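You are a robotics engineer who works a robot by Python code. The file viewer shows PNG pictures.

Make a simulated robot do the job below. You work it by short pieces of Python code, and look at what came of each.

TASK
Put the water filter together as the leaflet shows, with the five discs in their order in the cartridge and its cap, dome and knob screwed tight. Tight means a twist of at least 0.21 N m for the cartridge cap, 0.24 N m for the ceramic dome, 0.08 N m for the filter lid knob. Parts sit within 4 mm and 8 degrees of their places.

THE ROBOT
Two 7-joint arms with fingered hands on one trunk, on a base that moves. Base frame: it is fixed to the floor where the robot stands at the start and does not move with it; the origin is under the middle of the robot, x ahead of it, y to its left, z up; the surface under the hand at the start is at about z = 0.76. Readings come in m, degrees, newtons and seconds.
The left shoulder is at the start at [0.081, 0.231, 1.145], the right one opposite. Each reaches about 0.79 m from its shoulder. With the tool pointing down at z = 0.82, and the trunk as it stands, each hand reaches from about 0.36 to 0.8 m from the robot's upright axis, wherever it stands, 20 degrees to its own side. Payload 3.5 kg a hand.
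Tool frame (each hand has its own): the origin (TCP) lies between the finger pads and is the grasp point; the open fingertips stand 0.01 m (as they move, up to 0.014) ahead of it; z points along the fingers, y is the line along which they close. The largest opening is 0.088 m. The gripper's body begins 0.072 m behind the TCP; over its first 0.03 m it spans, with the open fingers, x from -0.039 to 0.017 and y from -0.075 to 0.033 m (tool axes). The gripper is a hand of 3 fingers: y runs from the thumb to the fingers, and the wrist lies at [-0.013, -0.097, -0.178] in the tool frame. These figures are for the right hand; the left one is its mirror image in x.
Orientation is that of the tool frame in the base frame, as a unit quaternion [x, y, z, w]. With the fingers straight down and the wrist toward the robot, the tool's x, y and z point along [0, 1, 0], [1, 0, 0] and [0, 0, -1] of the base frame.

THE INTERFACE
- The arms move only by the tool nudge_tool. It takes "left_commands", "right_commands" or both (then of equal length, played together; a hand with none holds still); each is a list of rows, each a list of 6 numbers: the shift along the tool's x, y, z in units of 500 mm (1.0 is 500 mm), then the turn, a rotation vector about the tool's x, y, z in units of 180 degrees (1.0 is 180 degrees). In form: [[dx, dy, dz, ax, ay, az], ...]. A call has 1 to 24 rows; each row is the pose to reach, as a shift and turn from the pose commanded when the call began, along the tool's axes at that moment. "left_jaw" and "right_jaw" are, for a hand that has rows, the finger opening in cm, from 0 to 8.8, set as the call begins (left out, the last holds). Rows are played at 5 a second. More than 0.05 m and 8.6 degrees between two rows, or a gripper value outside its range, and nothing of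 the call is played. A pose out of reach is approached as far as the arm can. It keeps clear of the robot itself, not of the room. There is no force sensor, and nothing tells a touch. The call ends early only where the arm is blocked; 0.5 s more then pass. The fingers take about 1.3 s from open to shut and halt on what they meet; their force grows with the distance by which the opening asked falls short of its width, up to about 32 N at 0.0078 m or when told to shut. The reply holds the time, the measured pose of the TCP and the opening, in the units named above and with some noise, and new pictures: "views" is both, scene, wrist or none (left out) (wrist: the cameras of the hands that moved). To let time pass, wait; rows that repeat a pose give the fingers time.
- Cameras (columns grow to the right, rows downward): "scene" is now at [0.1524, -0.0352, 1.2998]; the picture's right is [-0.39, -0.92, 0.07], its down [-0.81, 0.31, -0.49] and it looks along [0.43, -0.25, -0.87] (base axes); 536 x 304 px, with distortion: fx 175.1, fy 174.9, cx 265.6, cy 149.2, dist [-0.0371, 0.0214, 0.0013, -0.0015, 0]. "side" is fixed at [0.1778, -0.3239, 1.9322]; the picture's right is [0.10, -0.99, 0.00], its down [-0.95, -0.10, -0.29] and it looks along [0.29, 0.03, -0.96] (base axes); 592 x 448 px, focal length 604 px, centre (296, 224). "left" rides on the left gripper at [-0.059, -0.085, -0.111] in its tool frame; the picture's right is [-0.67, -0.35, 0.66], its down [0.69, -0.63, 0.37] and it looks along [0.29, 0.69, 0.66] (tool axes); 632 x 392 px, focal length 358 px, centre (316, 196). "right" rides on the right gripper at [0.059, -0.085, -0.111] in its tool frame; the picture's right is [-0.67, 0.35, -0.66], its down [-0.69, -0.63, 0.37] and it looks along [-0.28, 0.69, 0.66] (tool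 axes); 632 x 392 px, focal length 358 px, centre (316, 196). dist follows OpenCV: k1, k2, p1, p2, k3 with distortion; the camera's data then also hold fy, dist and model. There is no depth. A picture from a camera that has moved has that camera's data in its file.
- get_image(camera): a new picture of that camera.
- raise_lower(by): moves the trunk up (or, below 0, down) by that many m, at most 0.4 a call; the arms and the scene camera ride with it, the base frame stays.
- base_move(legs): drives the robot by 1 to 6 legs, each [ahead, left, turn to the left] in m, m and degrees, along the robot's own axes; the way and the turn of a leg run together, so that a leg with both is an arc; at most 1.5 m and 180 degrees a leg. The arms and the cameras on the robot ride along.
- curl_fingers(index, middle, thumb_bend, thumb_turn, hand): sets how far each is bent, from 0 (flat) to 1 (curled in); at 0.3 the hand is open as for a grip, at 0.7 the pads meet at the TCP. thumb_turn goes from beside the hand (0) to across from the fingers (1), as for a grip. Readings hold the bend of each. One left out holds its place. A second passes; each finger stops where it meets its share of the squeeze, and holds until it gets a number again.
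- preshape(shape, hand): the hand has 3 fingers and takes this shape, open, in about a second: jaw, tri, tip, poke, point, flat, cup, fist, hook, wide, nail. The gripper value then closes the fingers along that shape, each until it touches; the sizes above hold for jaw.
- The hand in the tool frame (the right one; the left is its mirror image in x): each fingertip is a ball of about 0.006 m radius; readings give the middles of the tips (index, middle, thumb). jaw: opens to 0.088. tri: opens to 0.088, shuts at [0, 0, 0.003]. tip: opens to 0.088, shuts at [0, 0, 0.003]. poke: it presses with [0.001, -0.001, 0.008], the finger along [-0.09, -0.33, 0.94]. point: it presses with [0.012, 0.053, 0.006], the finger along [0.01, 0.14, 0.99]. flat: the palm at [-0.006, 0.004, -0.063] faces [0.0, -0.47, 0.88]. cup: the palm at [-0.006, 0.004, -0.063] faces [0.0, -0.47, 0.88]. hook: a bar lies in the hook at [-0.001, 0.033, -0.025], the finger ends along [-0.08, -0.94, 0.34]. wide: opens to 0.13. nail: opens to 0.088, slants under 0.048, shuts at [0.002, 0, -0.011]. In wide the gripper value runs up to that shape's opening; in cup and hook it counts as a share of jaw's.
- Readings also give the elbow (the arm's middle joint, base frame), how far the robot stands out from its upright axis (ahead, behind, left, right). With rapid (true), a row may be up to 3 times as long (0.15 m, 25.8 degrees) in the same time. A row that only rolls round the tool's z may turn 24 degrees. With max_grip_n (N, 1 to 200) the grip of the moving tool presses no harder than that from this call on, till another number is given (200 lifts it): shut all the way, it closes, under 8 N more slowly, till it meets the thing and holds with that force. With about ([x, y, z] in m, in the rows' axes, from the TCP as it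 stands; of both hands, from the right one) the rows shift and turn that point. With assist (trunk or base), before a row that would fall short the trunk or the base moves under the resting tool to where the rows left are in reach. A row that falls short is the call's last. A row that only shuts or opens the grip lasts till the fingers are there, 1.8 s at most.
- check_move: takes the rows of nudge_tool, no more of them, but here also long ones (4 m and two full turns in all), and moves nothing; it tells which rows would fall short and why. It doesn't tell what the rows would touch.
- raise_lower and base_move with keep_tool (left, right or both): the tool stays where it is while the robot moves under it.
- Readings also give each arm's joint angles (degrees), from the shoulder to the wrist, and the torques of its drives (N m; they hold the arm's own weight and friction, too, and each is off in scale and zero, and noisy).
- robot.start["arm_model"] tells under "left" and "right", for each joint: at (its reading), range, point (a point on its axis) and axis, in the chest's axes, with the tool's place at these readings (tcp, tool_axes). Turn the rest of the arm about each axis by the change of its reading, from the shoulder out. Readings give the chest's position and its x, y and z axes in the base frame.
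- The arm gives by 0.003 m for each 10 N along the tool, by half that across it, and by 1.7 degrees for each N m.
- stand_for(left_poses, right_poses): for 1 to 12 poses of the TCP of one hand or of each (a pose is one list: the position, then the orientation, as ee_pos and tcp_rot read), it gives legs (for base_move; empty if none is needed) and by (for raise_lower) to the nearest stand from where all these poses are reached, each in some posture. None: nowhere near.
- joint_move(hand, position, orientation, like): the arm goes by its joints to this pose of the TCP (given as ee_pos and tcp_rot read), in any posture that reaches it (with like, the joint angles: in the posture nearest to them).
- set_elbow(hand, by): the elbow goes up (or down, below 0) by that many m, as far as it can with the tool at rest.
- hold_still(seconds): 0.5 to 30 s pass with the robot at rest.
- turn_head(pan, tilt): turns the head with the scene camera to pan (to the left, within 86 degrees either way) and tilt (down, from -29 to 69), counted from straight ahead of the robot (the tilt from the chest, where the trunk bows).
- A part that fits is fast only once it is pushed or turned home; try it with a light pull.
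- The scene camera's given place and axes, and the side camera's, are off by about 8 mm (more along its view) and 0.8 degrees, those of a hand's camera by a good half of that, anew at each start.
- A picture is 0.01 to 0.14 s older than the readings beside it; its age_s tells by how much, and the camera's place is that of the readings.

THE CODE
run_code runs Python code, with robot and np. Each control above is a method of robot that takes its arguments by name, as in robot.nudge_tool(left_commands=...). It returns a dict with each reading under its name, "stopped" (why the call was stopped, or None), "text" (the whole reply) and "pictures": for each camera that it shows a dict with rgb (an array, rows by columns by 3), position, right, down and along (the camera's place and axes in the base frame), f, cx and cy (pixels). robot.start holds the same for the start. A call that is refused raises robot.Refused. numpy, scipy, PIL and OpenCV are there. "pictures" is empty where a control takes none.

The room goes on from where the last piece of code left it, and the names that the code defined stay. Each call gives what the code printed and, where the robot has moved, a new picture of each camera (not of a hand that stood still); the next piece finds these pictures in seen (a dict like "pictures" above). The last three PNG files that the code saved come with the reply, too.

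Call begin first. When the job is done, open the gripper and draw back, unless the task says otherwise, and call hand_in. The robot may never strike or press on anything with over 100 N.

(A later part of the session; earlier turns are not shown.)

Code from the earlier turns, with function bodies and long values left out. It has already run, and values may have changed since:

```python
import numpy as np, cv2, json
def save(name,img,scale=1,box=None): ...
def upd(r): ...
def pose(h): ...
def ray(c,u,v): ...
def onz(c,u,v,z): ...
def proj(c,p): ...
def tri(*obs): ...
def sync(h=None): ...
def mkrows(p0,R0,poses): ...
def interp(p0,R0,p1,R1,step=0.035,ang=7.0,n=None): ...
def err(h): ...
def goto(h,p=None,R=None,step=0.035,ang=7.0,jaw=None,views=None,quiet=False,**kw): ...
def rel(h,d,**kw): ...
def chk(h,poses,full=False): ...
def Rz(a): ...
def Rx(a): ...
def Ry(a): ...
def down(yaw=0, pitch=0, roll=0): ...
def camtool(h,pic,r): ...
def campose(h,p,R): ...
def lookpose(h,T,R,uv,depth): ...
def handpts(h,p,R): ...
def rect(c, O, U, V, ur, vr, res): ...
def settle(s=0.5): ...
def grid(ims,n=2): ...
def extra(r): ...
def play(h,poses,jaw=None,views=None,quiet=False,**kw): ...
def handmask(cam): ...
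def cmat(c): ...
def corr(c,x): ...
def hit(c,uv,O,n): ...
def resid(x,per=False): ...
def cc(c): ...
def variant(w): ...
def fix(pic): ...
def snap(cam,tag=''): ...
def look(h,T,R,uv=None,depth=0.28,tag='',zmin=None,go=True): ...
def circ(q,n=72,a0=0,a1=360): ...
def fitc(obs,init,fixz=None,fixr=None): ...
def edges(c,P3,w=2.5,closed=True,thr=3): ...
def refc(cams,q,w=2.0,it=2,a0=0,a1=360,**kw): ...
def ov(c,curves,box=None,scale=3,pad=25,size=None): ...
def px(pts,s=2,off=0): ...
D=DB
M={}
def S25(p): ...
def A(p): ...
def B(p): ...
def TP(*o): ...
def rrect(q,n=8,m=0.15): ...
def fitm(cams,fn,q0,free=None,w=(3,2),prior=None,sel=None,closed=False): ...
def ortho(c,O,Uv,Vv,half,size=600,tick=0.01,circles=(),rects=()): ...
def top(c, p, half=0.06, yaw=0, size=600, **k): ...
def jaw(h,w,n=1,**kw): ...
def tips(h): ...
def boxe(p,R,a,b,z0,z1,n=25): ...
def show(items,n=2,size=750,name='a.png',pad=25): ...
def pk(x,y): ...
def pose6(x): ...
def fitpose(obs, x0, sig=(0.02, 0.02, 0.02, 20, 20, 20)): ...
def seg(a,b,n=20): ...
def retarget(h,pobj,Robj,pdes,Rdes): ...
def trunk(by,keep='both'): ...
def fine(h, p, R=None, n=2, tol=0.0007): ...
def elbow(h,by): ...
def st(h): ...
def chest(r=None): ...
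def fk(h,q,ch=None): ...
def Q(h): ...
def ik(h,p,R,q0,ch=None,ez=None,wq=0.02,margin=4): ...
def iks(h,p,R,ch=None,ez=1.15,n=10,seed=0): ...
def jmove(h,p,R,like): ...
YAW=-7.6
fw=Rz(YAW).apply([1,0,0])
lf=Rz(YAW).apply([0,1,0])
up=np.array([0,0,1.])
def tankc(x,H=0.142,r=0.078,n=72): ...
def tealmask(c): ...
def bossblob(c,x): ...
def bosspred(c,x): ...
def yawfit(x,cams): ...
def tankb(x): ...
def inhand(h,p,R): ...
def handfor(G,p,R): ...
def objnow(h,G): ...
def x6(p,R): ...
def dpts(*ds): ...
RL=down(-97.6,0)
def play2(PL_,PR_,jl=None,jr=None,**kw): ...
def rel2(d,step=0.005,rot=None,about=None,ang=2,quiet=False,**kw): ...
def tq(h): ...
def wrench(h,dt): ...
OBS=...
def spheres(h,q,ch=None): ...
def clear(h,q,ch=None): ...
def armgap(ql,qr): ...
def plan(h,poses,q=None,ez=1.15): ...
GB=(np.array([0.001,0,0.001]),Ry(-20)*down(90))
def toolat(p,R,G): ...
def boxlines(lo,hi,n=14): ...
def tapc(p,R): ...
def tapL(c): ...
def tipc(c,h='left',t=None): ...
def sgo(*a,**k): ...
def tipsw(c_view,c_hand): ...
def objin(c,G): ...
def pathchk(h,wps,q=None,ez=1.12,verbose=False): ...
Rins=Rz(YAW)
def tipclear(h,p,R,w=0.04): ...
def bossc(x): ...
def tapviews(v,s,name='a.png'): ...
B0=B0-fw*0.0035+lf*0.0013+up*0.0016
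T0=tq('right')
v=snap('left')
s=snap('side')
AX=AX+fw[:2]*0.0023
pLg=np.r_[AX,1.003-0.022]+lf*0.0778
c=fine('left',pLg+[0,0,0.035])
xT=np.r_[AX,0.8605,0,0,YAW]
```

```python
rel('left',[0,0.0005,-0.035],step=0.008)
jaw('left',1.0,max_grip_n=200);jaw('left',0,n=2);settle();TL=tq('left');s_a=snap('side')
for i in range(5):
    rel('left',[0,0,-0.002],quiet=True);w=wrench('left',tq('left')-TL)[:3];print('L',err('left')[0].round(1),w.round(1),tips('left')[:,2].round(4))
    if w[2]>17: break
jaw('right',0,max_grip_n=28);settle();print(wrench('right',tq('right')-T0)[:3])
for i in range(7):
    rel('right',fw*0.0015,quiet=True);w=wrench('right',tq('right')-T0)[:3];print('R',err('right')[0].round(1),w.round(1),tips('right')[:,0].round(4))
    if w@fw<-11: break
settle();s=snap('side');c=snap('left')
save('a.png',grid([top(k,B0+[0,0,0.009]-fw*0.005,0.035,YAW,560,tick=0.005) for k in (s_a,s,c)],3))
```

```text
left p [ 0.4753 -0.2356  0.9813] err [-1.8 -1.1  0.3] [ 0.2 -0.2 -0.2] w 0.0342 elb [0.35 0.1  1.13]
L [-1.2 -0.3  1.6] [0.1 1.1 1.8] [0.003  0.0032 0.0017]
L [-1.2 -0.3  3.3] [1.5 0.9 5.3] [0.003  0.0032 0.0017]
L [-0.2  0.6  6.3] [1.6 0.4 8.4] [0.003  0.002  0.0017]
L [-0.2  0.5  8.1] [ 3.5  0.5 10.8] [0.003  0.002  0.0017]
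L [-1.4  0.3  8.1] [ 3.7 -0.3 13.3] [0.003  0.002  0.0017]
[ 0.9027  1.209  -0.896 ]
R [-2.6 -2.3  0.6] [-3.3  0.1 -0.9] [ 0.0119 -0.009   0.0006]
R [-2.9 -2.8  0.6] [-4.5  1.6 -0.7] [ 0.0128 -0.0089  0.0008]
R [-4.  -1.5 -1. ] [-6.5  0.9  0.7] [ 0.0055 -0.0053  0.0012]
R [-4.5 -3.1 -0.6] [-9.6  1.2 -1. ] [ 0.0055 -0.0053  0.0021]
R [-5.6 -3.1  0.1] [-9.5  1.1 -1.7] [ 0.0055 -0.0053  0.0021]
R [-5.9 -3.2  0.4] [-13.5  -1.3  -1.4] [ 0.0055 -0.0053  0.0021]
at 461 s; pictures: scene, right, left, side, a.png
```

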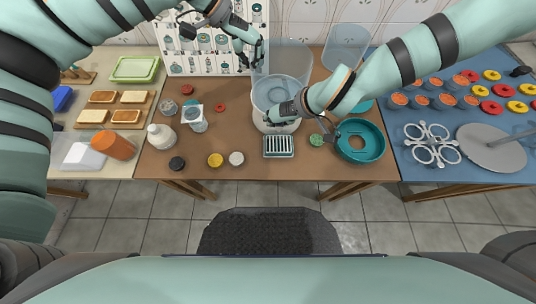

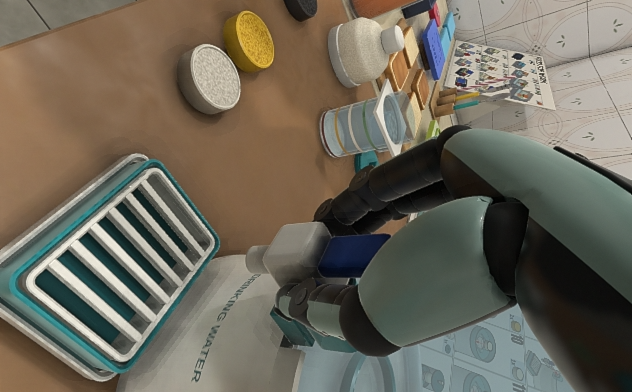

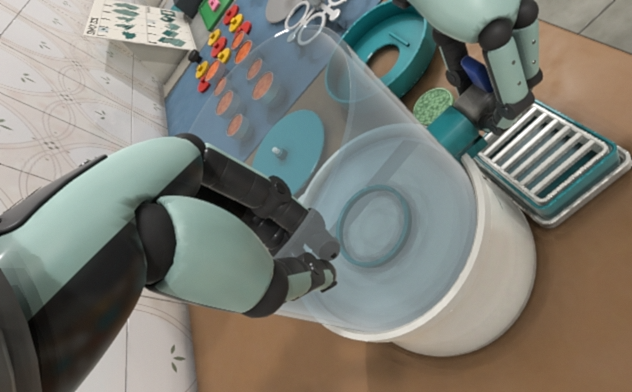

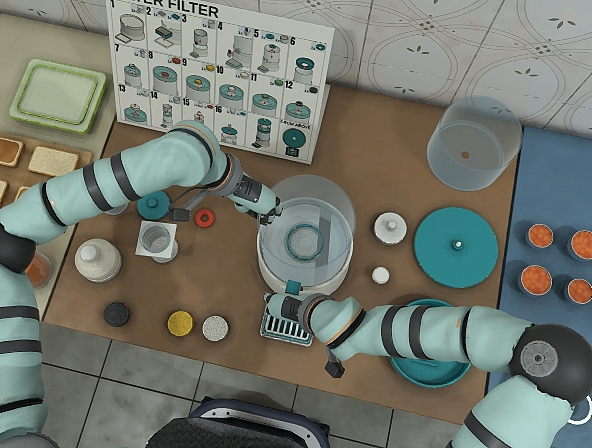

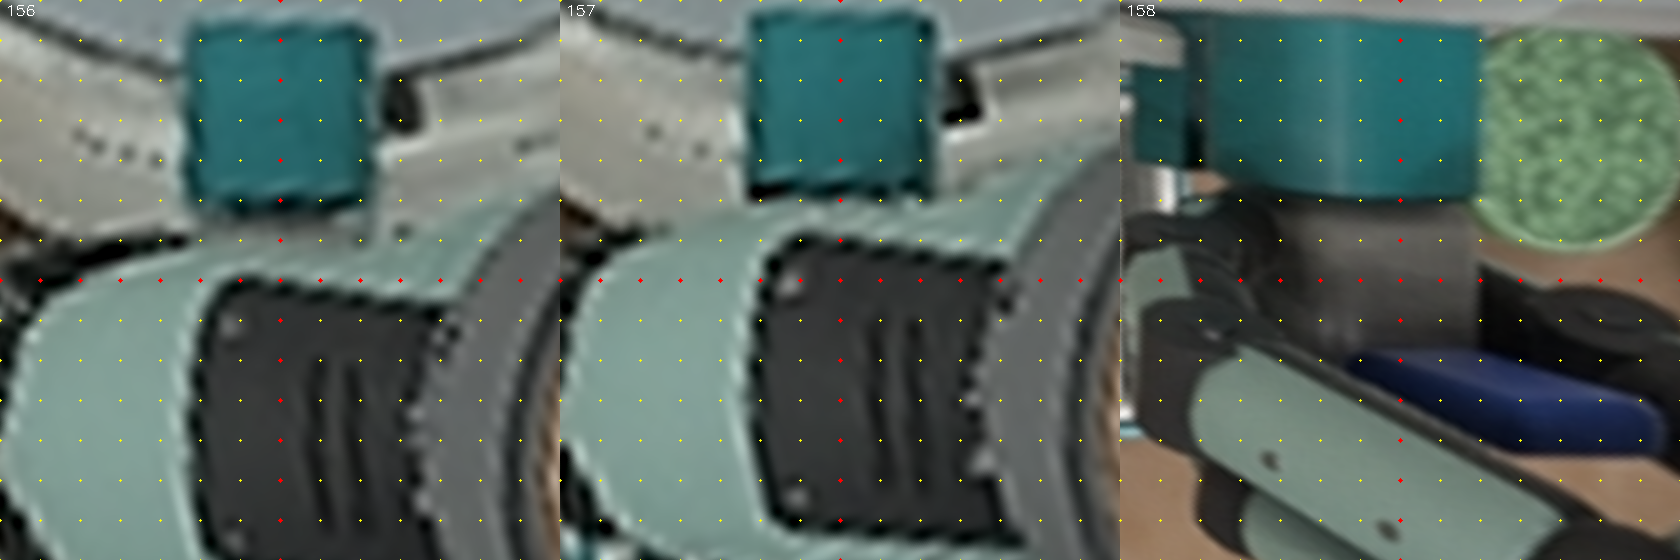

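```python
for i in range(7):
    rel('right',-fw*0.0015,quiet=True);w=wrench('right',tq('right')-T0)[:3];print('R',err('right')[0].round(1),w.round(1),tips('right')[:,0].round(4))
    if w@fw>3: break
settle();s2=snap('side');c2=snap('left')
save('a.png',grid([top(k,B0+[0,0,0.009]-fw*0.005,0.035,YAW,560,tick=0.005) for k in (c,c2,s2)],3))
```

```text
R [-4.5 -3.2  0.5] [-10.8  -1.   -0.6] [ 0.0055 -0.0053  0.0021]
R [-4.  -2.3  0.8] [-6.6  0.9 -1.7] [ 0.0055 -0.0053  0.0012]
R [-3.5 -2.9  0.3] [-3.6  0.8 -1.7] [ 0.0055 -0.0053 -0.0002]
R [-1.7 -2.8  0.4] [-2.2 -0.1 -1.2] [ 0.0055 -0.0053 -0.0002]
R [-1.7 -3.  -0.5] [-1.1 -2.4 -0.9] [ 0.0055 -0.0064 -0.0011]
R [-1.9 -3.2  0.2] [-2.5 -0.2 -1.4] [ 0.0055 -0.0103 -0.0016]
R [-0.6 -3.8 -0.6] [ 0.5  0.2 -2. ] [ 0.0037 -0.0083 -0.0016]
at 465 s; pictures: scene, right, side, a.png
```

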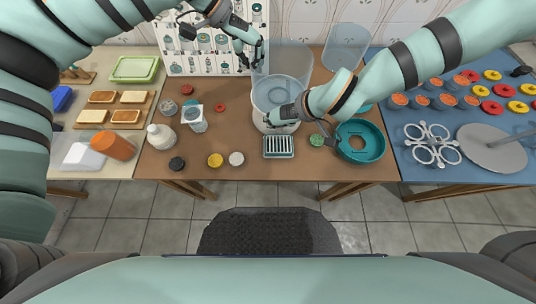

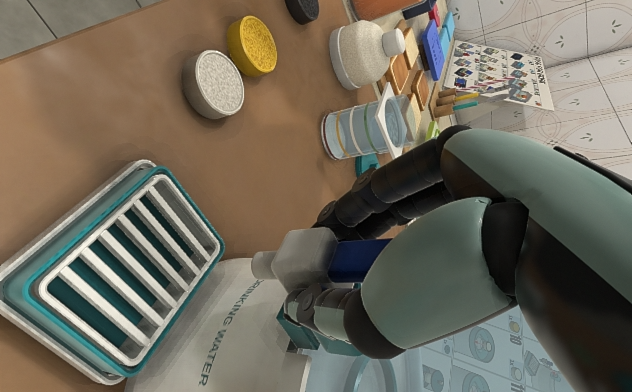

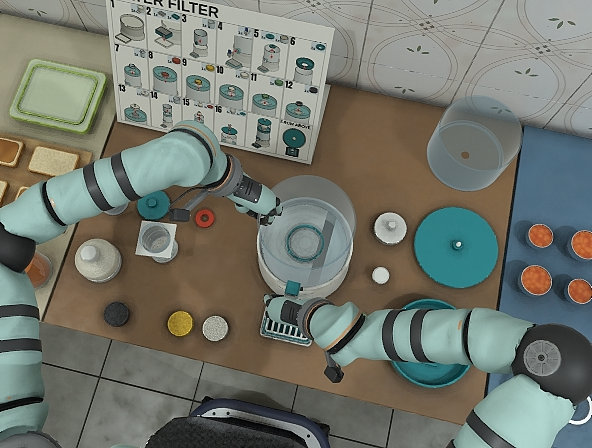

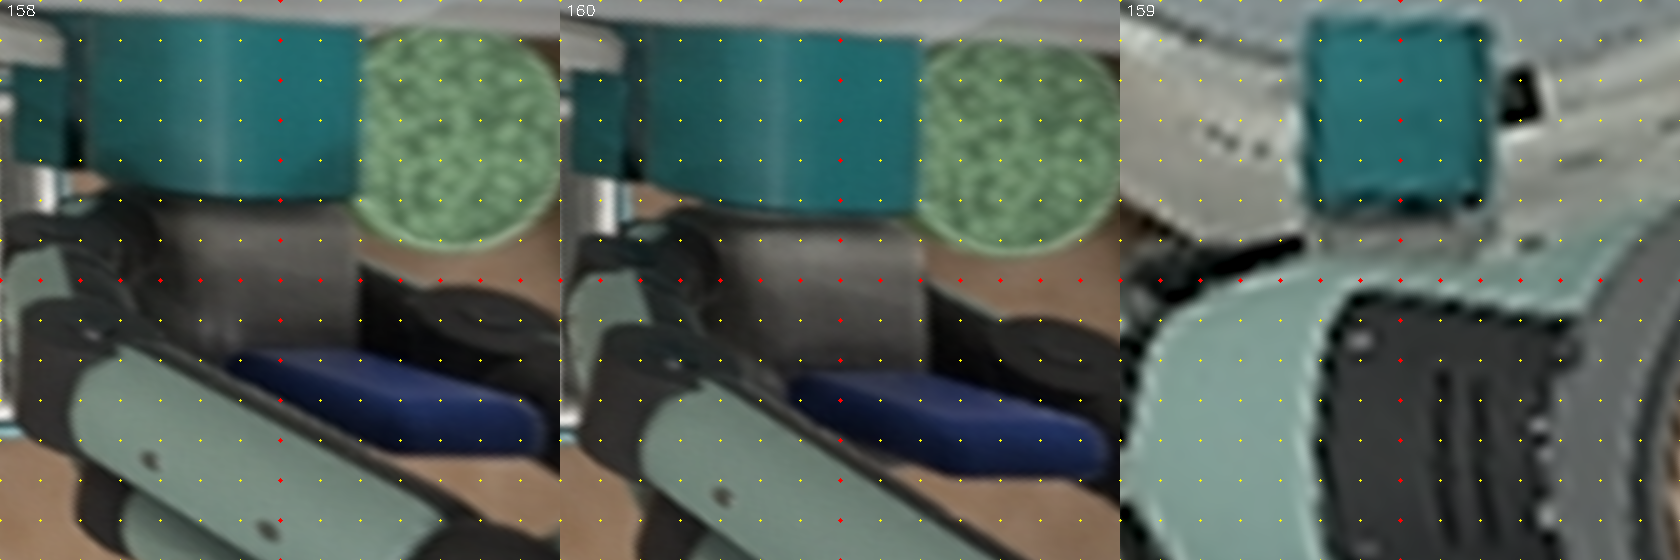

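```python
for i in range(3):
    rel('right',-fw*0.0015,quiet=True);w=wrench('right',tq('right')-T0)[:3];print('R',err('right')[0].round(1),w.round(1),tips('right')[:,0].round(4))
    if w@fw>4: break
settle();s2=snap('side');c3=snap('left')
save('a.png',grid([top(k,B0+[0,0,0.009]-fw*0.005,0.035,YAW,560,tick=0.005) for k in (c2,c3,s2)],3))
```

```text
R [-1.1 -3.4 -0.7] [ 0.4  0.8 -1.1] [ 0.0037 -0.0089 -0.0022]
R [-1.5 -4.4 -0.3] [ 1.  -0.2 -1.4] [ 0.0037 -0.0089 -0.0036]
R [-0.8 -3.9 -1.6] [ 1.5 -2.4  0.4] [ 0.0037 -0.0089 -0.0036]
at 467 s; pictures: scene, right, side, a.png
```

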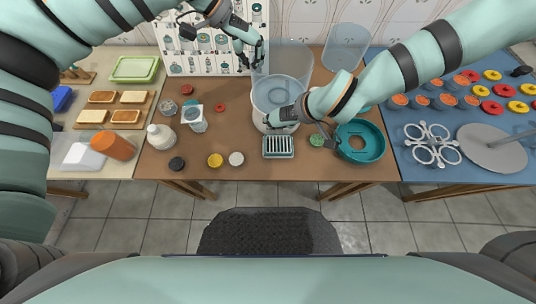

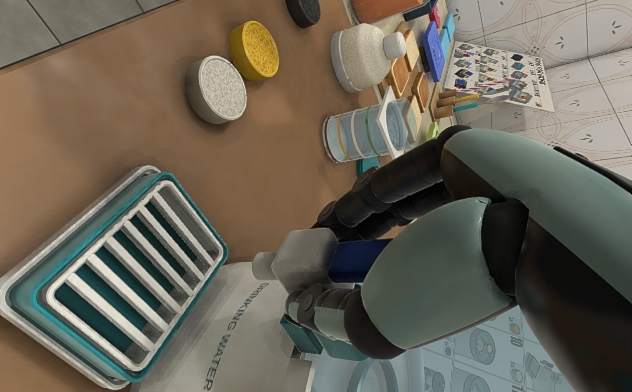

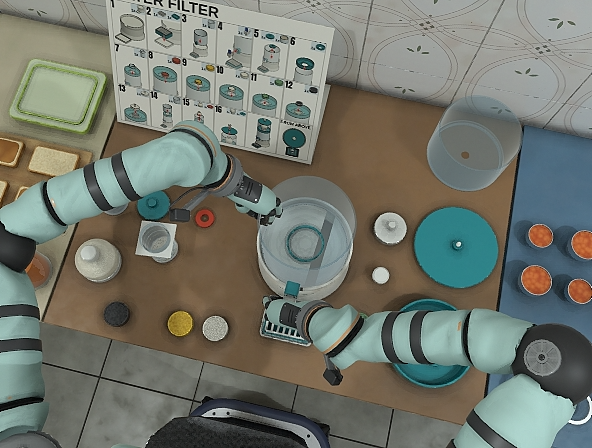

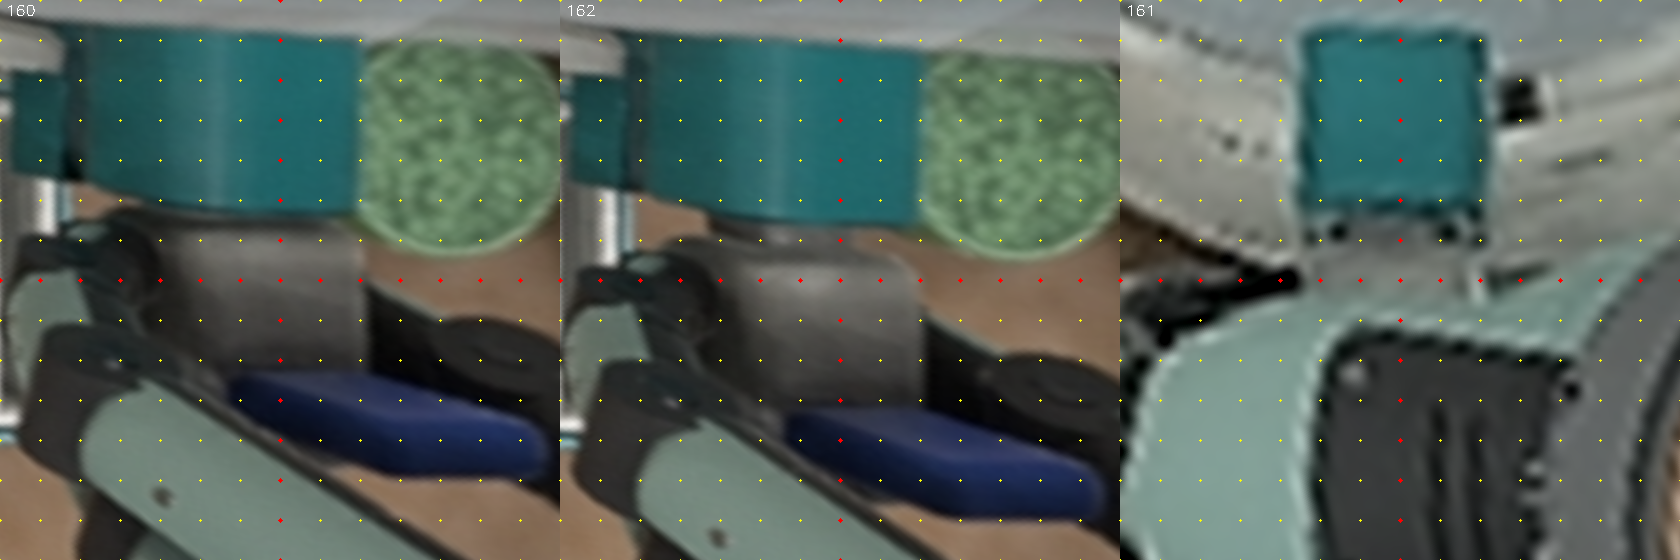

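```python
jaw('right',0,max_grip_n=12)
for i in range(7):
    rel('right',fw*0.0015,quiet=True);w=wrench('right',tq('right')-T0)[:3];print('R',err('right')[0].round(1),w.round(1))
    if w@fw<-5 and i>=4: break
jaw('right',4.2,n=2);settle()
rel('right',-fw*0.008+up*0.045,step=0.008)
rel('right',-fw*0.02+up*0.03,step=0.015)
rel('left',[0,0,0.009],step=0.003)
jaw('left',3.5,n=2)
rel('left',[0,0,0.06],step=0.012)
sgo('right',[0.33,-0.42,1.0],down(50,0))
cl=look('left',B0,down(-85,20),uv=(480,190),depth=0.3);cr=snap('right');s=snap('side')
B0=B0+fw*0.003
tapviews(cl,s)
```

```text
R [-2.2 -3.3 -1.2] [ 1.7 -0.4  0.3]
R [-1.8 -2.2 -1.2] [-1.8 -0.1 -1.1]
R [-0.2 -4.  -0.9] [-3.2 -0.3  0.4]
R [-2.4 -3.1 -1.7] [-2.6  2.1 -0.6]
R [-0.2 -2.3 -1.2] [-4.8 -0.1  2. ]
R [-2.  -3.8 -0.8] [-3.8  1.7  0.8]
R [-2.5 -3.5 -0.8] [-7.9  0.7  1.6]
right p [ 0.3483 -0.2947  0.9297] err [-0.9 -3.2 -0.3] [-0.1 -0.1  0.4] w 0.0415 elb [ 0.23 -0.6   1.29]
right p [ 0.3275 -0.2934  0.959 ] err [-1.9 -4.6 -1. ] [-0.1  0.2  0.2] w 0.0415 elb [ 0.21 -0.59  1.32]
left p [ 0.4769 -0.2341  0.9795] err [-0.2  0.4 -0.5] [ 0.3 -0.3 -0.1] w 0.0 elb [0.35 0.1  1.13]
left p [ 0.4759 -0.2354  1.0417] err [-1.2 -0.9  1.7] [ 0.3 -0.3 -0.2] w 0.0342 elb [0.35 0.1  1.16]
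right p [ 0.3294 -0.4237  0.9988] err [-0.6 -3.7 -1.2] [-0.4 -0.1  0.4] w 0.0416 elb [ 0.1  -0.69  1.31]
left p [ 0.4195 -0.157   1.0222] err [-0.7 -0.4 -0.2] [ 0.1 -0.2  0. ] w 0.0342 elb [0.26 0.23 1.12]
id 163
at 485 s; pictures: scene, right, left, side, a.png
```

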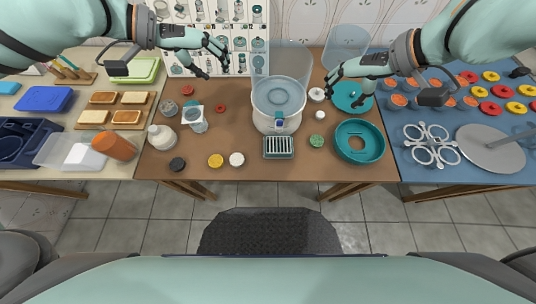

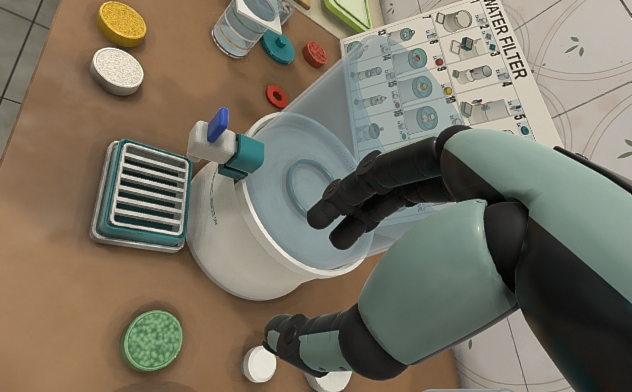

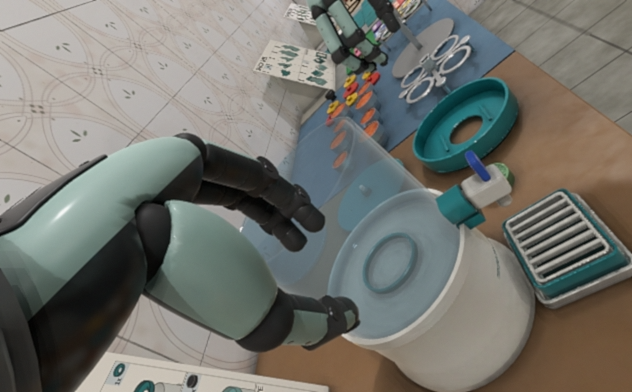

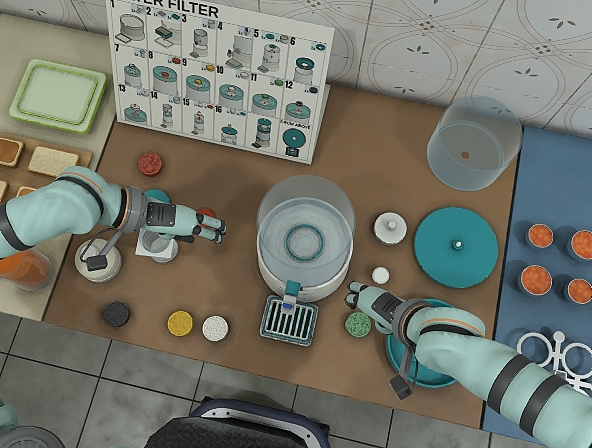

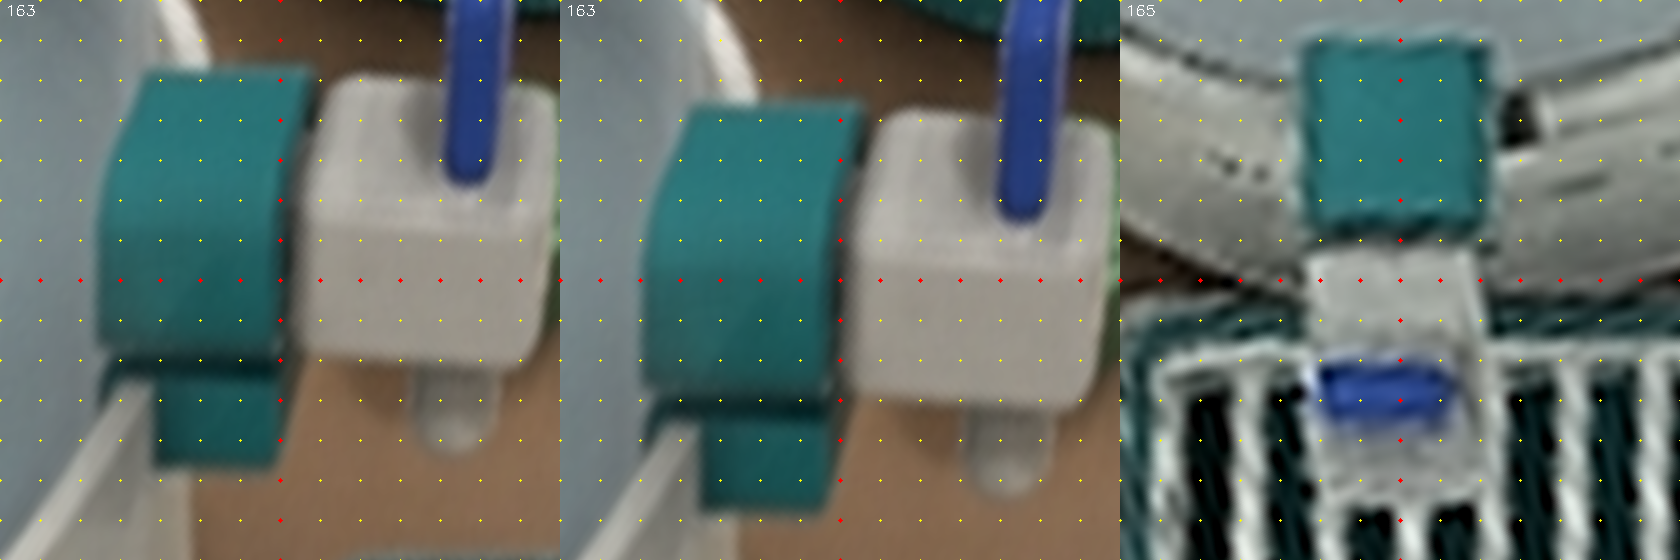

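```python
Rp=Rins*GB[1];th=tips('right')[2];print(th)
Fp=B0-fw*(0.0305+0.006)-up*0.001
def thumbpose(F): return F-Rp.apply(th)
pathchk('right',[(thumbpose(Fp-fw*0.012+up*0.06),Rp),(thumbpose(Fp-fw*0.012),Rp)])
sgo('right',thumbpose(Fp-fw*0.012+up*0.07),Rp)
sgo('right',thumbpose(Fp-fw*0.012),Rp,step=0.012)
fine('right',thumbpose(Fp-fw*0.009))
T0=tq('right');v=snap('left');s=snap('side')
save('b.png',grid([ortho(v,B0-fw*0.02+lf*0.01,-fw,up,0.045,560,tick=0.005),top(s,B0-fw*0.02,0.045,YAW,560,tick=0.005)]))
for i in range(8):
    rel('right',fw*0.002,quiet=True);w=wrench('right',tq('right')-T0)[:3];print('R',err('right')[0].round(1),w.round(1),tips('right')[2])
    if w@fw<-3.2 and i>=4: break
settle();v=snap('left');s=snap('side');tapviews(v,s)
```

```text
[ 0.0004 -0.028   0.0022]
right max err 0.0 j4 134 138 min clear (0.05, 'filter', 16) end [ 87.  51. -84. 134.  62. -57.  36.]
right p [ 0.3201 -0.2656  0.9554] err [-1.7 -2.4 -0.6] [-0.1 -0.2  0.3] w 0.0416 elb [ 0.24 -0.6   1.29]
right p [ 0.3205 -0.2673  0.8846] err [-1.3 -4.1 -1.4] [-0.1 -0.2  0.3] w 0.0416 elb [ 0.27 -0.6   1.21]
fine right [ 0.325  -0.2631  0.8861] [0.3 0.5 0.1]
R [-1.6 -1.5 -0.3] [ 0.1 -0.9 -0.6] [ 0.0004 -0.028   0.0022]
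R [-0.7 -2.7 -1.3] [-0.   0.6 -1. ] [ 0.0004 -0.028   0.0022]
R [-0.9 -2.6 -2.1] [ 0.2  0.8 -1.3] [ 0.0004 -0.028   0.0022]
R [ 0.9 -2.6 -1.5] [-2.2  0.4  0.4] [ 0.0012 -0.0279  0.0019]
R [-2.  -2.3 -0.9] [-4.  -1.6  1.8] [ 0.0021 -0.0284  0.003 ]
at 495 s; pictures: scene, right, side, b.png, a.png
```

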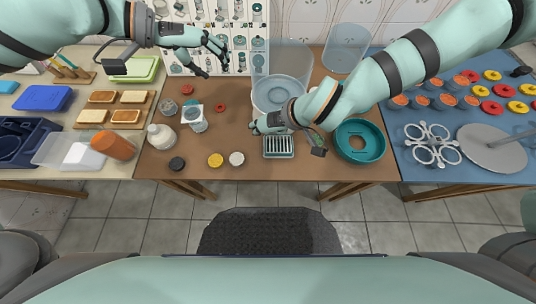

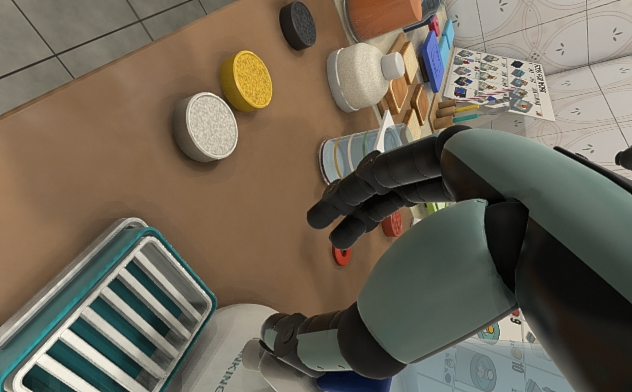

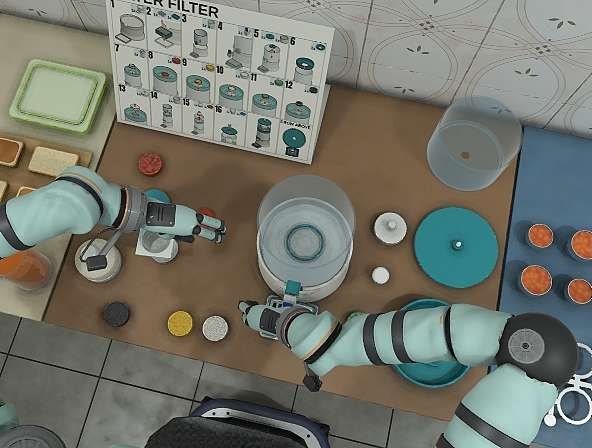

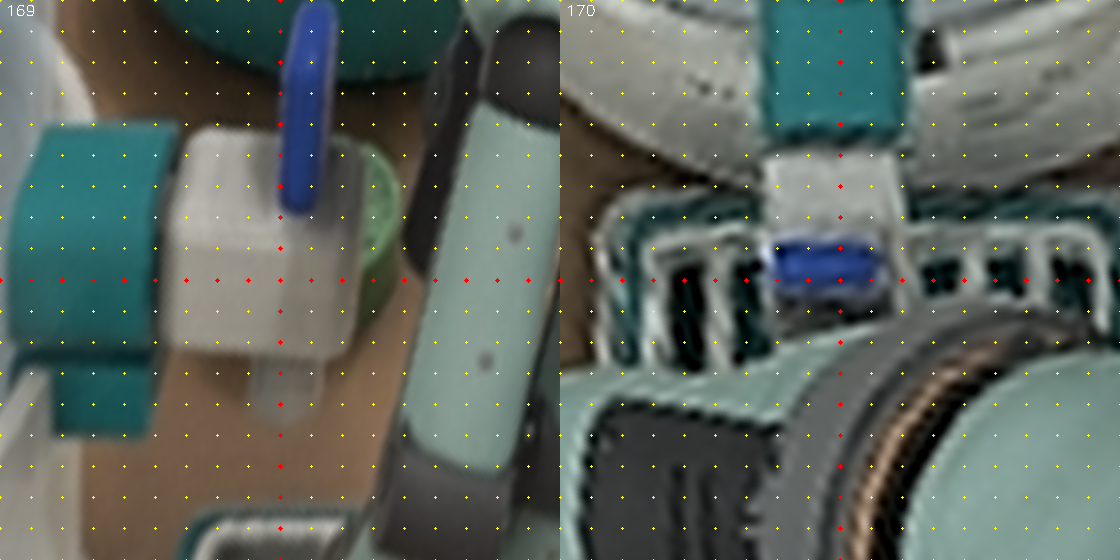

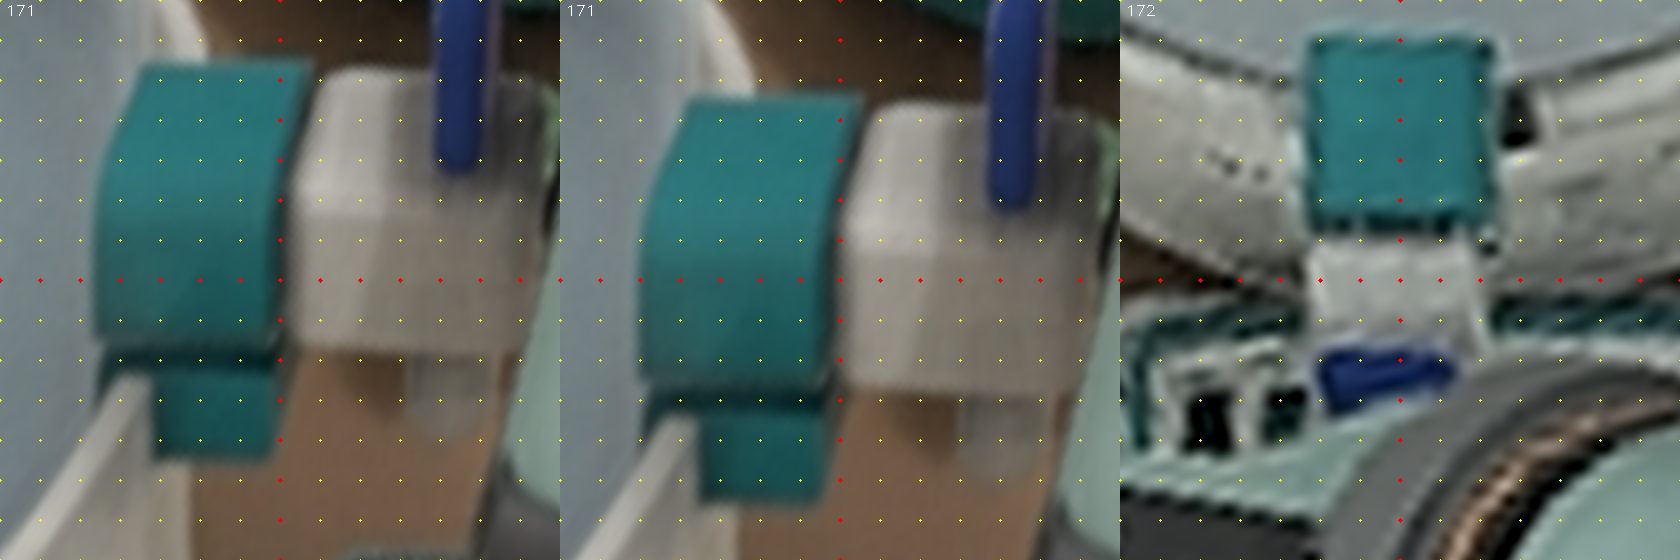

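```python
rel('right',-fw*0.012,step=0.004);rel('right',up*0.07,step=0.015)
sgo('right',[0.35,-0.48,1.08],down(35,5))
sgo('left',[0.42,-0.02,1.02],down(-30,0),jaw=8)
k1=look('left',(0.546,0.045,0.78),down(-20,-10),uv=(460,190),depth=0.24,zmin=0.93)
k2=look('left',(0.546,0.045,0.78),down(15,15),uv=(460,190),depth=0.27,zmin=0.93)
a7=np.array([0,0.602,0.799]);b7=np.array([0,0.799,-0.602])
def handcloud(h,w=0.06):
    s=1 if h=='right' else -1;W=np.array([-0.013*s,-0.097,-0.178]);pts=[];t=np.radians(np.arange(0,360,15))
    for sv,r in((0.085,0.027),(0.07,0.029),(0.055,0.029),(0.045,0.036),(0.03,0.046),(0.01,0.05)):
        pts+=[np.r_[W+a7*sv+r*(np.cos(a)*b7+np.sin(a)*np.array([1,0,0])),0.001] for a in t]
    cam=np.array([0.062*s,-0.093,-0.119]);pts.append(np.r_[cam,0.018])
    pts+=[np.r_[cam+(W+a7*0.065-cam)*u,0.008] for u in (0.3,0.5,0.7)]
    pts+=[[x_*s,y_,z_,0.008] for x_ in(-0.016,0.012) for y_,z_ in((0.028,-0.066),(w/2+0.016,-0.035),(0,-0.09))]+[[0,-w/2-0.012,-0.04,0.01],[0.005*s,-0.03,-0.07,0.015]]
    return np.array(pts)
def rimclear(h,p,R,ztop,r=0.077,w=0.06):
    c=handcloud(h,w);P_=p+R.apply(c[:,:3]);rad=np.hypot(*(P_[:,:2]-AX).T)
    return (np.hypot(rad-r,np.maximum(0,P_[:,2]-ztop))-c[:,3]-0.001).min()
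for pi in (0,-5,-10,-15,-20):
    z=0.897-0.005-0.035*np.sin(np.radians(-pi))+0.003
    print(pi,round(z,3),[round(rimclear('left',np.r_[AX,z],down(0,pi,ro),1.003)*1000) for ro in (0,-4,-8,-12,-16,-20)])
show([(k,[circ(M['cup_top']),circ(M['slid'])],None,'no') for k in (k1,k2)],size=750)
```

```text
right p [ 0.3238 -0.2626  0.8851] err [ 0.3 -2.4 -1.3] [-0.1 -0.2  0. ] w 0.0418 elb [ 0.27 -0.6   1.21]
right p [ 0.3194 -0.2637  0.9541] err [-4.1 -3.5 -2.3] [-0.1 -0.1  0.1] w 0.0421 elb [ 0.23 -0.59  1.28]
right p [ 0.3481 -0.4821  1.0794] err [-1.9 -2.1 -0.6] [0.1 0.1 0.2] w 0.0421 elb [ 0.04 -0.73  1.26]
left p [ 0.4206 -0.0197  1.021 ] err [0.6 0.3 1. ] [ 0.1 -0.4  0.1] w 0.08 elb [0.17 0.28 1.2 ]
raise [0.5357 0.1102 0.8967]
left p [0.5355 0.1089 0.9309] err [-0.2 -1.3  0.9] [ 0.4 -0.1  0. ] w 0.08 elb [0.22 0.27 1.16]
id 173
raise [0.4328 0.0743 0.8945]
left p [0.4328 0.0747 0.9306] err [0.  0.4 0.6] [ 0.4 -0.4 -0.2] w 0.08 elb [0.16 0.29 1.18]
id 174
0 0.895 [-2, -1, -1, -2, -1, -2]
-5 0.892 [4, 1, -2, -2, -2, -1]
-10 0.889 [7, 7, 4, -2, -2, -2]
-15 0.886 [5, 7, 11, 4, -1, -2]
-20 0.883 [5, 9, 10, 7, -1, -1]
at 512 s; pictures: scene, right, left, side, a.png
```

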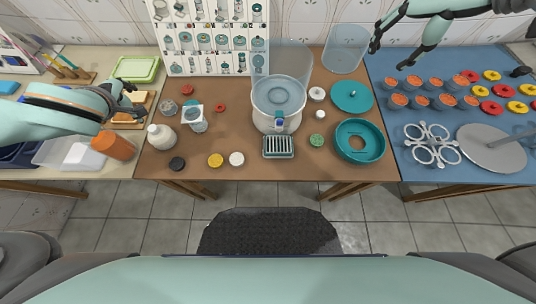

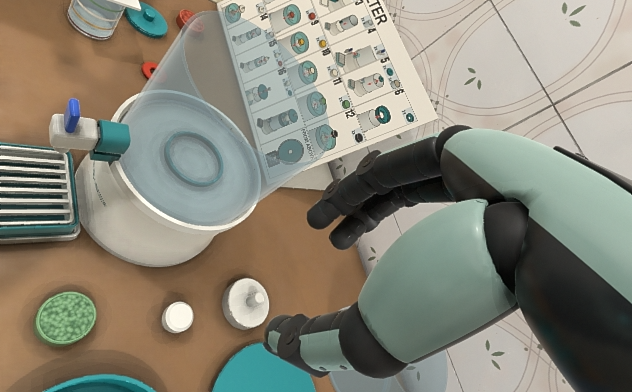

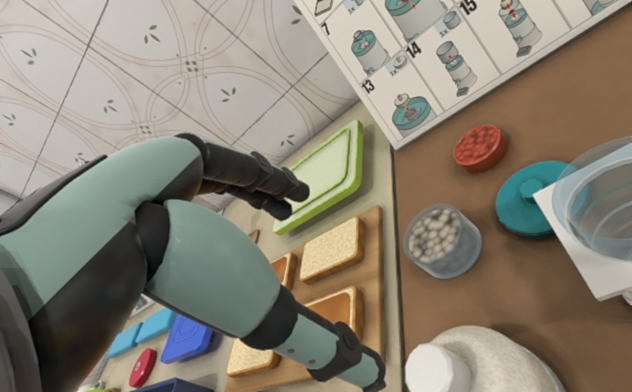

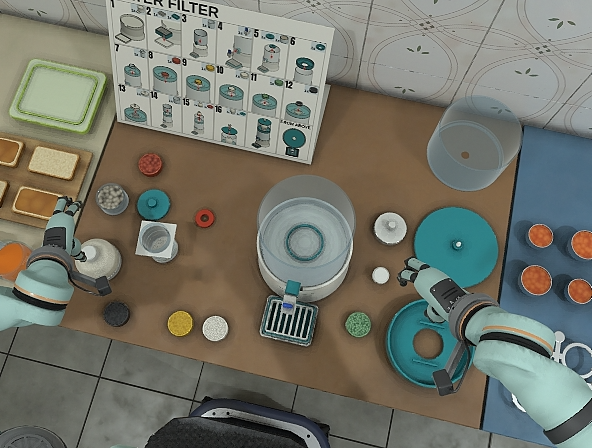

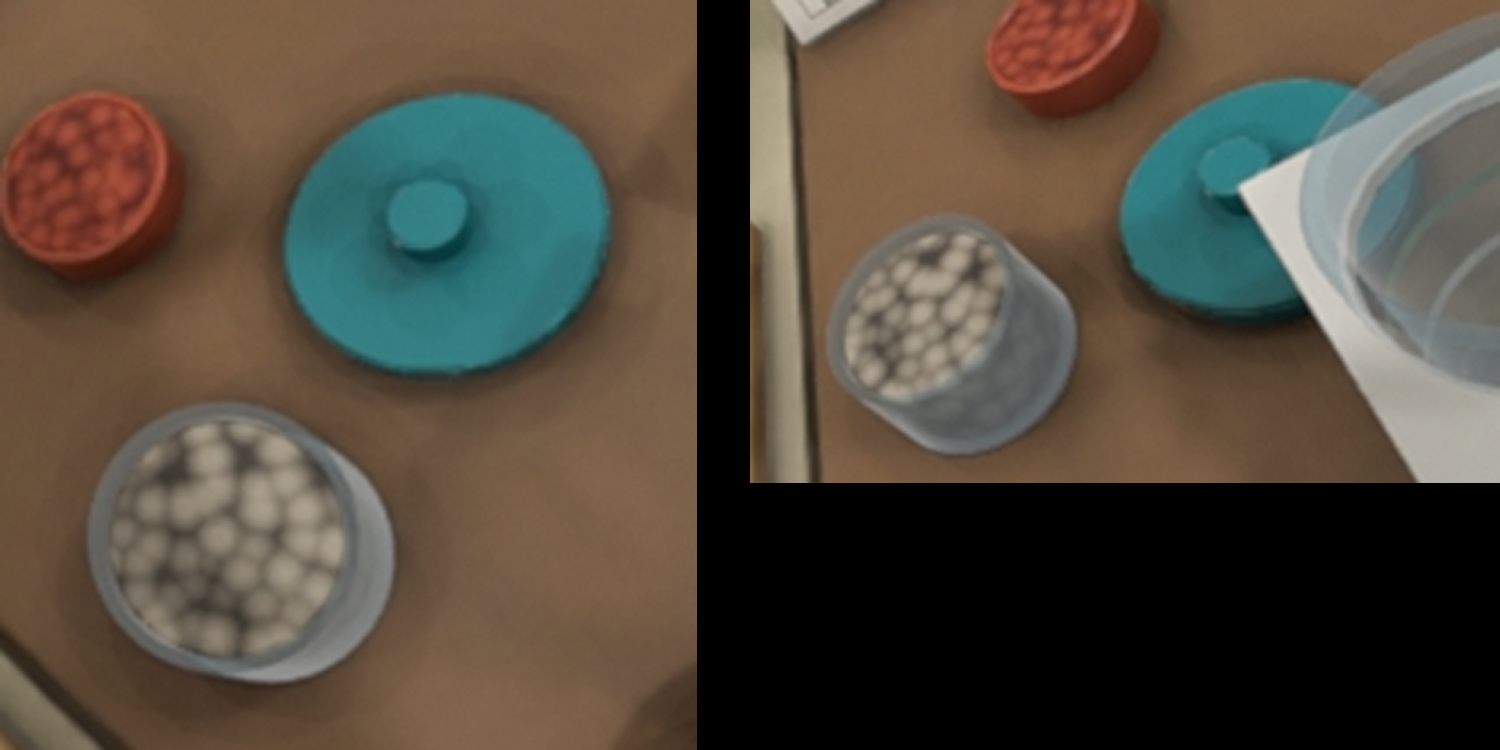

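```python
q,e=fitc(dpts((88,535),(230,402),(355,530),(225,672),(827,340),(940,213),(1010,275),(895,400)),M['cup_top']);print('cup top',q,e);M['cup_top']=q
q,e=fitc(dpts((395,555),(280,685),(360,645),(1077,330),(960,455),(1035,415)),np.r_[q[:2],0.76,q[3]],fixr=q[3]);print('cup bot',q,e)
q,e=fitc(dpts((285,250),(455,93),(608,215),(440,372),(1121,215),(1300,78),(1180,125),(1240,310)),M['slid']);print('lid',q,e);M['slid']=q
q,e=fitc(dpts((388,215),(430,180),(467,212),(425,250),(1200,175),(1245,138),(1270,160)),np.r_[q[:2],0.78,0.007]);print('knob',q,e);M['slid_knob']=q
cs=[D[163],snap('right'),snap('side')]
print('ring',refc(cs,np.r_[AX,0.870,0.0335],w=2));print('top',refc(cs,np.r_[AX,1.0025,0.0785],w=2))
Rc=down(-30,-15,-7)
pc_=np.r_[M['cup_top'][:2],M['cup_top'][2]-0.011]
pathchk('left',[(pc_+[0,0,0.1],Rc),(pc_,Rc),(pc_+[0,0,0.27],Rc),(np.r_[AX,1.06],down(-50,-15,-7)),(np.r_[AX,0.886],down(-50,-15,-7))],verbose=False)
plan('left',[(pc_,Rc),(np.r_[AX,1.06],down(-50,-15,-7)),(np.r_[AX,0.886],down(-50,-15,-7))],ez=1.2)
save('a.png',grid([top(k,np.r_[AX,0.870],0.045,YAW,500,circles=[0.0335]) for k in cs],3))
```

```text
cup top [0.5458 0.0817 0.7932 0.0283] 0.3480106212008749
cup bot [0.5442 0.0821 0.7642 0.0283] 0.7607727355927592
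lid [0.5454 0.0001 0.7687 0.0325] 0.24225726045904356
knob [0.5447 0.0004 0.7805 0.0078] 0.25006954390088254
ring (array([ 0.4687, -0.3125,  0.8688,  0.0344]), 0.69, [28, 40, 39])
top (array([ 0.4683, -0.3119,  1.0014,  0.0786]), 0.81, [14, 28, 30])
left max err 0.0 j4 77 134 min clear (-0.02, 'filter', 15) end [ 94.  33. -79.  84. 104. -71.  51.]
left [0.546 0.082 0.782] e 0.1 [ 77.  73. -92.  77. 122. -46.   3.] elb [0.28 0.22 1.11] (0.027, 'table', 16)
left [ 0.467 -0.312  1.06 ] e 0.0 [112.  38. -75.  79. 127. -87.  52.] elb [0.35 0.01 1.22] (0.1, 'filter', 16)
left [ 0.467 -0.312  0.886] e 0.0 [ 109.   33. -101.   84.  115.  -52.   44.] elb [ 0.36 -0.    1.18] (-0.02, 'filter', 15)
at 512 s; pictures: a.png
```

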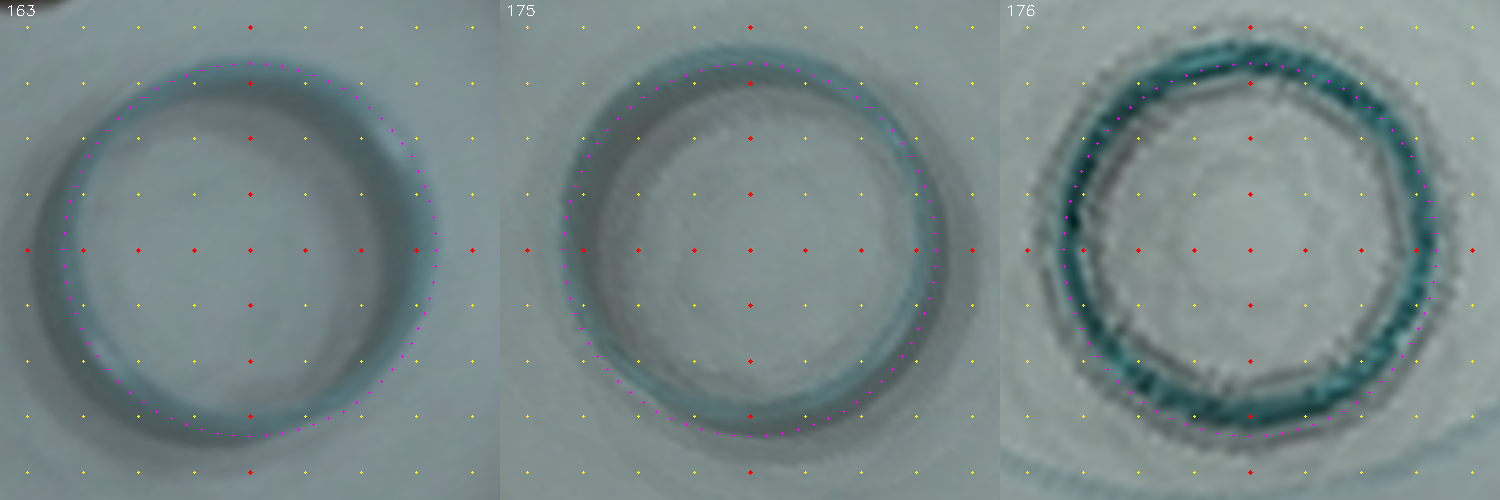

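```python
AX=np.array([0.4692,-0.3118]);OBS['filter'][:2]=AX
def pickcyl(h,ctr,R,open_cm,force,hover=0.09,lift=0.02,look_=None):
    # ctr: point on the cylinder axis where the line of the fingertip centres shall pass
    p=np.array(ctr)-R.apply([0,0,0.0028])
    sgo(h,p+[0,0,hover],R,jaw=open_cm,cmin=0)
    sgo(h,p+[0,0,0.03],R,step=0.015,cmin=0)
    c=fine(h,p+[0,0,0.03]);return p,c
Rc=down(-30,-13,-6)
CUP=np.array([0.5455,0.0818])
pc_,c=pickcyl('left',np.r_[CUP,0.7806],Rc,7.6,10)
show([(c,[circ(M['cup_top']),circ(np.r_[CUP,0.76,0.0283])]+tipc(c))],n=1,size=700);print(Q('left'))
```

```text
left p [0.5467 0.0832 0.875 ] err [0.5 1.5 1.7] [ 0.2 -0.2 -0.1] w 0.075 elb [0.25 0.24 1.12]
left p [0.5478 0.0828 0.8157] err [1.6 1.1 2.4] [ 0.2 -0.2 -0.1] w 0.075 elb [0.26 0.24 1.09]
fine left [0.5468 0.0815 0.8137] [ 0.6 -0.2  0.4]
[ 63.8  75.5 -67.2  82.3 111.4 -56.9  11.9]
at 519 s; pictures: scene, left, side, a.png
```

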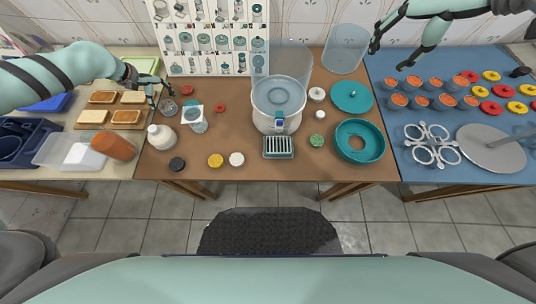

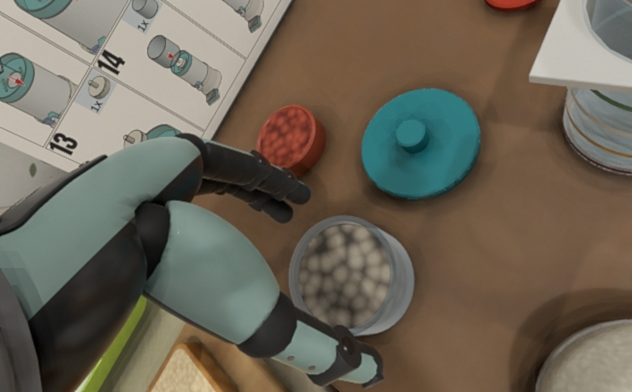

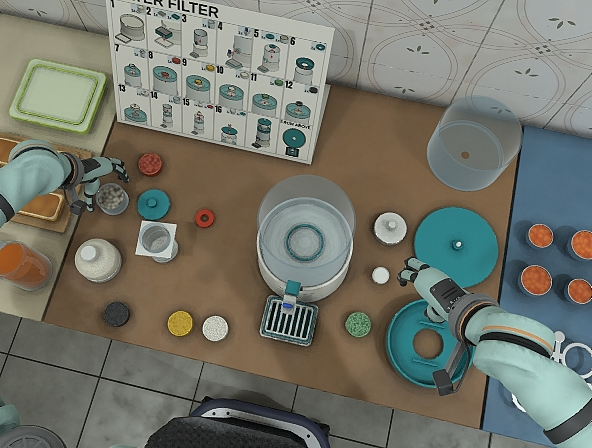

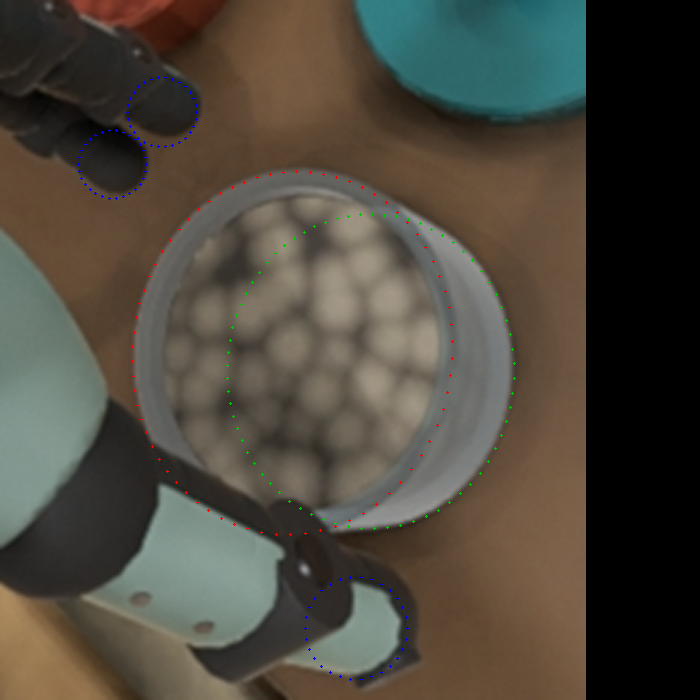

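```python
rel('left',[-0.0004,0,-0.0303],step=0.008)
jaw('left',6.4);jaw('left',0,max_grip_n=10);settle();c0=snap('left');print(c0['tool'][0]-pc_,tips('left'))
Gc=(c0['tool'][1].inv().apply(np.r_[CUP,0.76]-c0['tool'][0]),c0['tool'][1].inv())
rel('left',[0,0,0.025],step=0.005);settle(1);c1=snap('left');print(tips('left'))
def objc(c,G):
    p,R=c['tool'];return p+R.apply(G[0]),R*G[1]
def cylc(p,R,specs): return [p+R.apply(circ([0,0,z,r],60)) for z,r in specs]
CUPS=[(0.0332,0.0283),(0,0.0283)]
show([(k,cylc(*objc(k,Gc),CUPS)) for k in (c0,c1)],size=600)
```

```text
left p [0.5452 0.0828 0.7831] err [1.4 2.  1.8] [ 0.3 -0.  -0. ] w 0.075 elb [0.26 0.23 1.08]
[-0.001   0.0013  0.0008] [[-0.0076  0.0317  0.0034]
 [ 0.0075  0.0329  0.0029]
 [-0.0002 -0.0323  0.0029]]
left p [0.5454 0.0829 0.8092] err [1.6 2.1 2.9] [ 0.3 -0.4 -0.1] w 0.0535 elb [0.25 0.24 1.09]
[[-0.0076  0.0317  0.0034]
 [ 0.0075  0.0329  0.0029]
 [-0.0002 -0.0323  0.0029]]
at 525 s; pictures: scene, left, side, a.png
```

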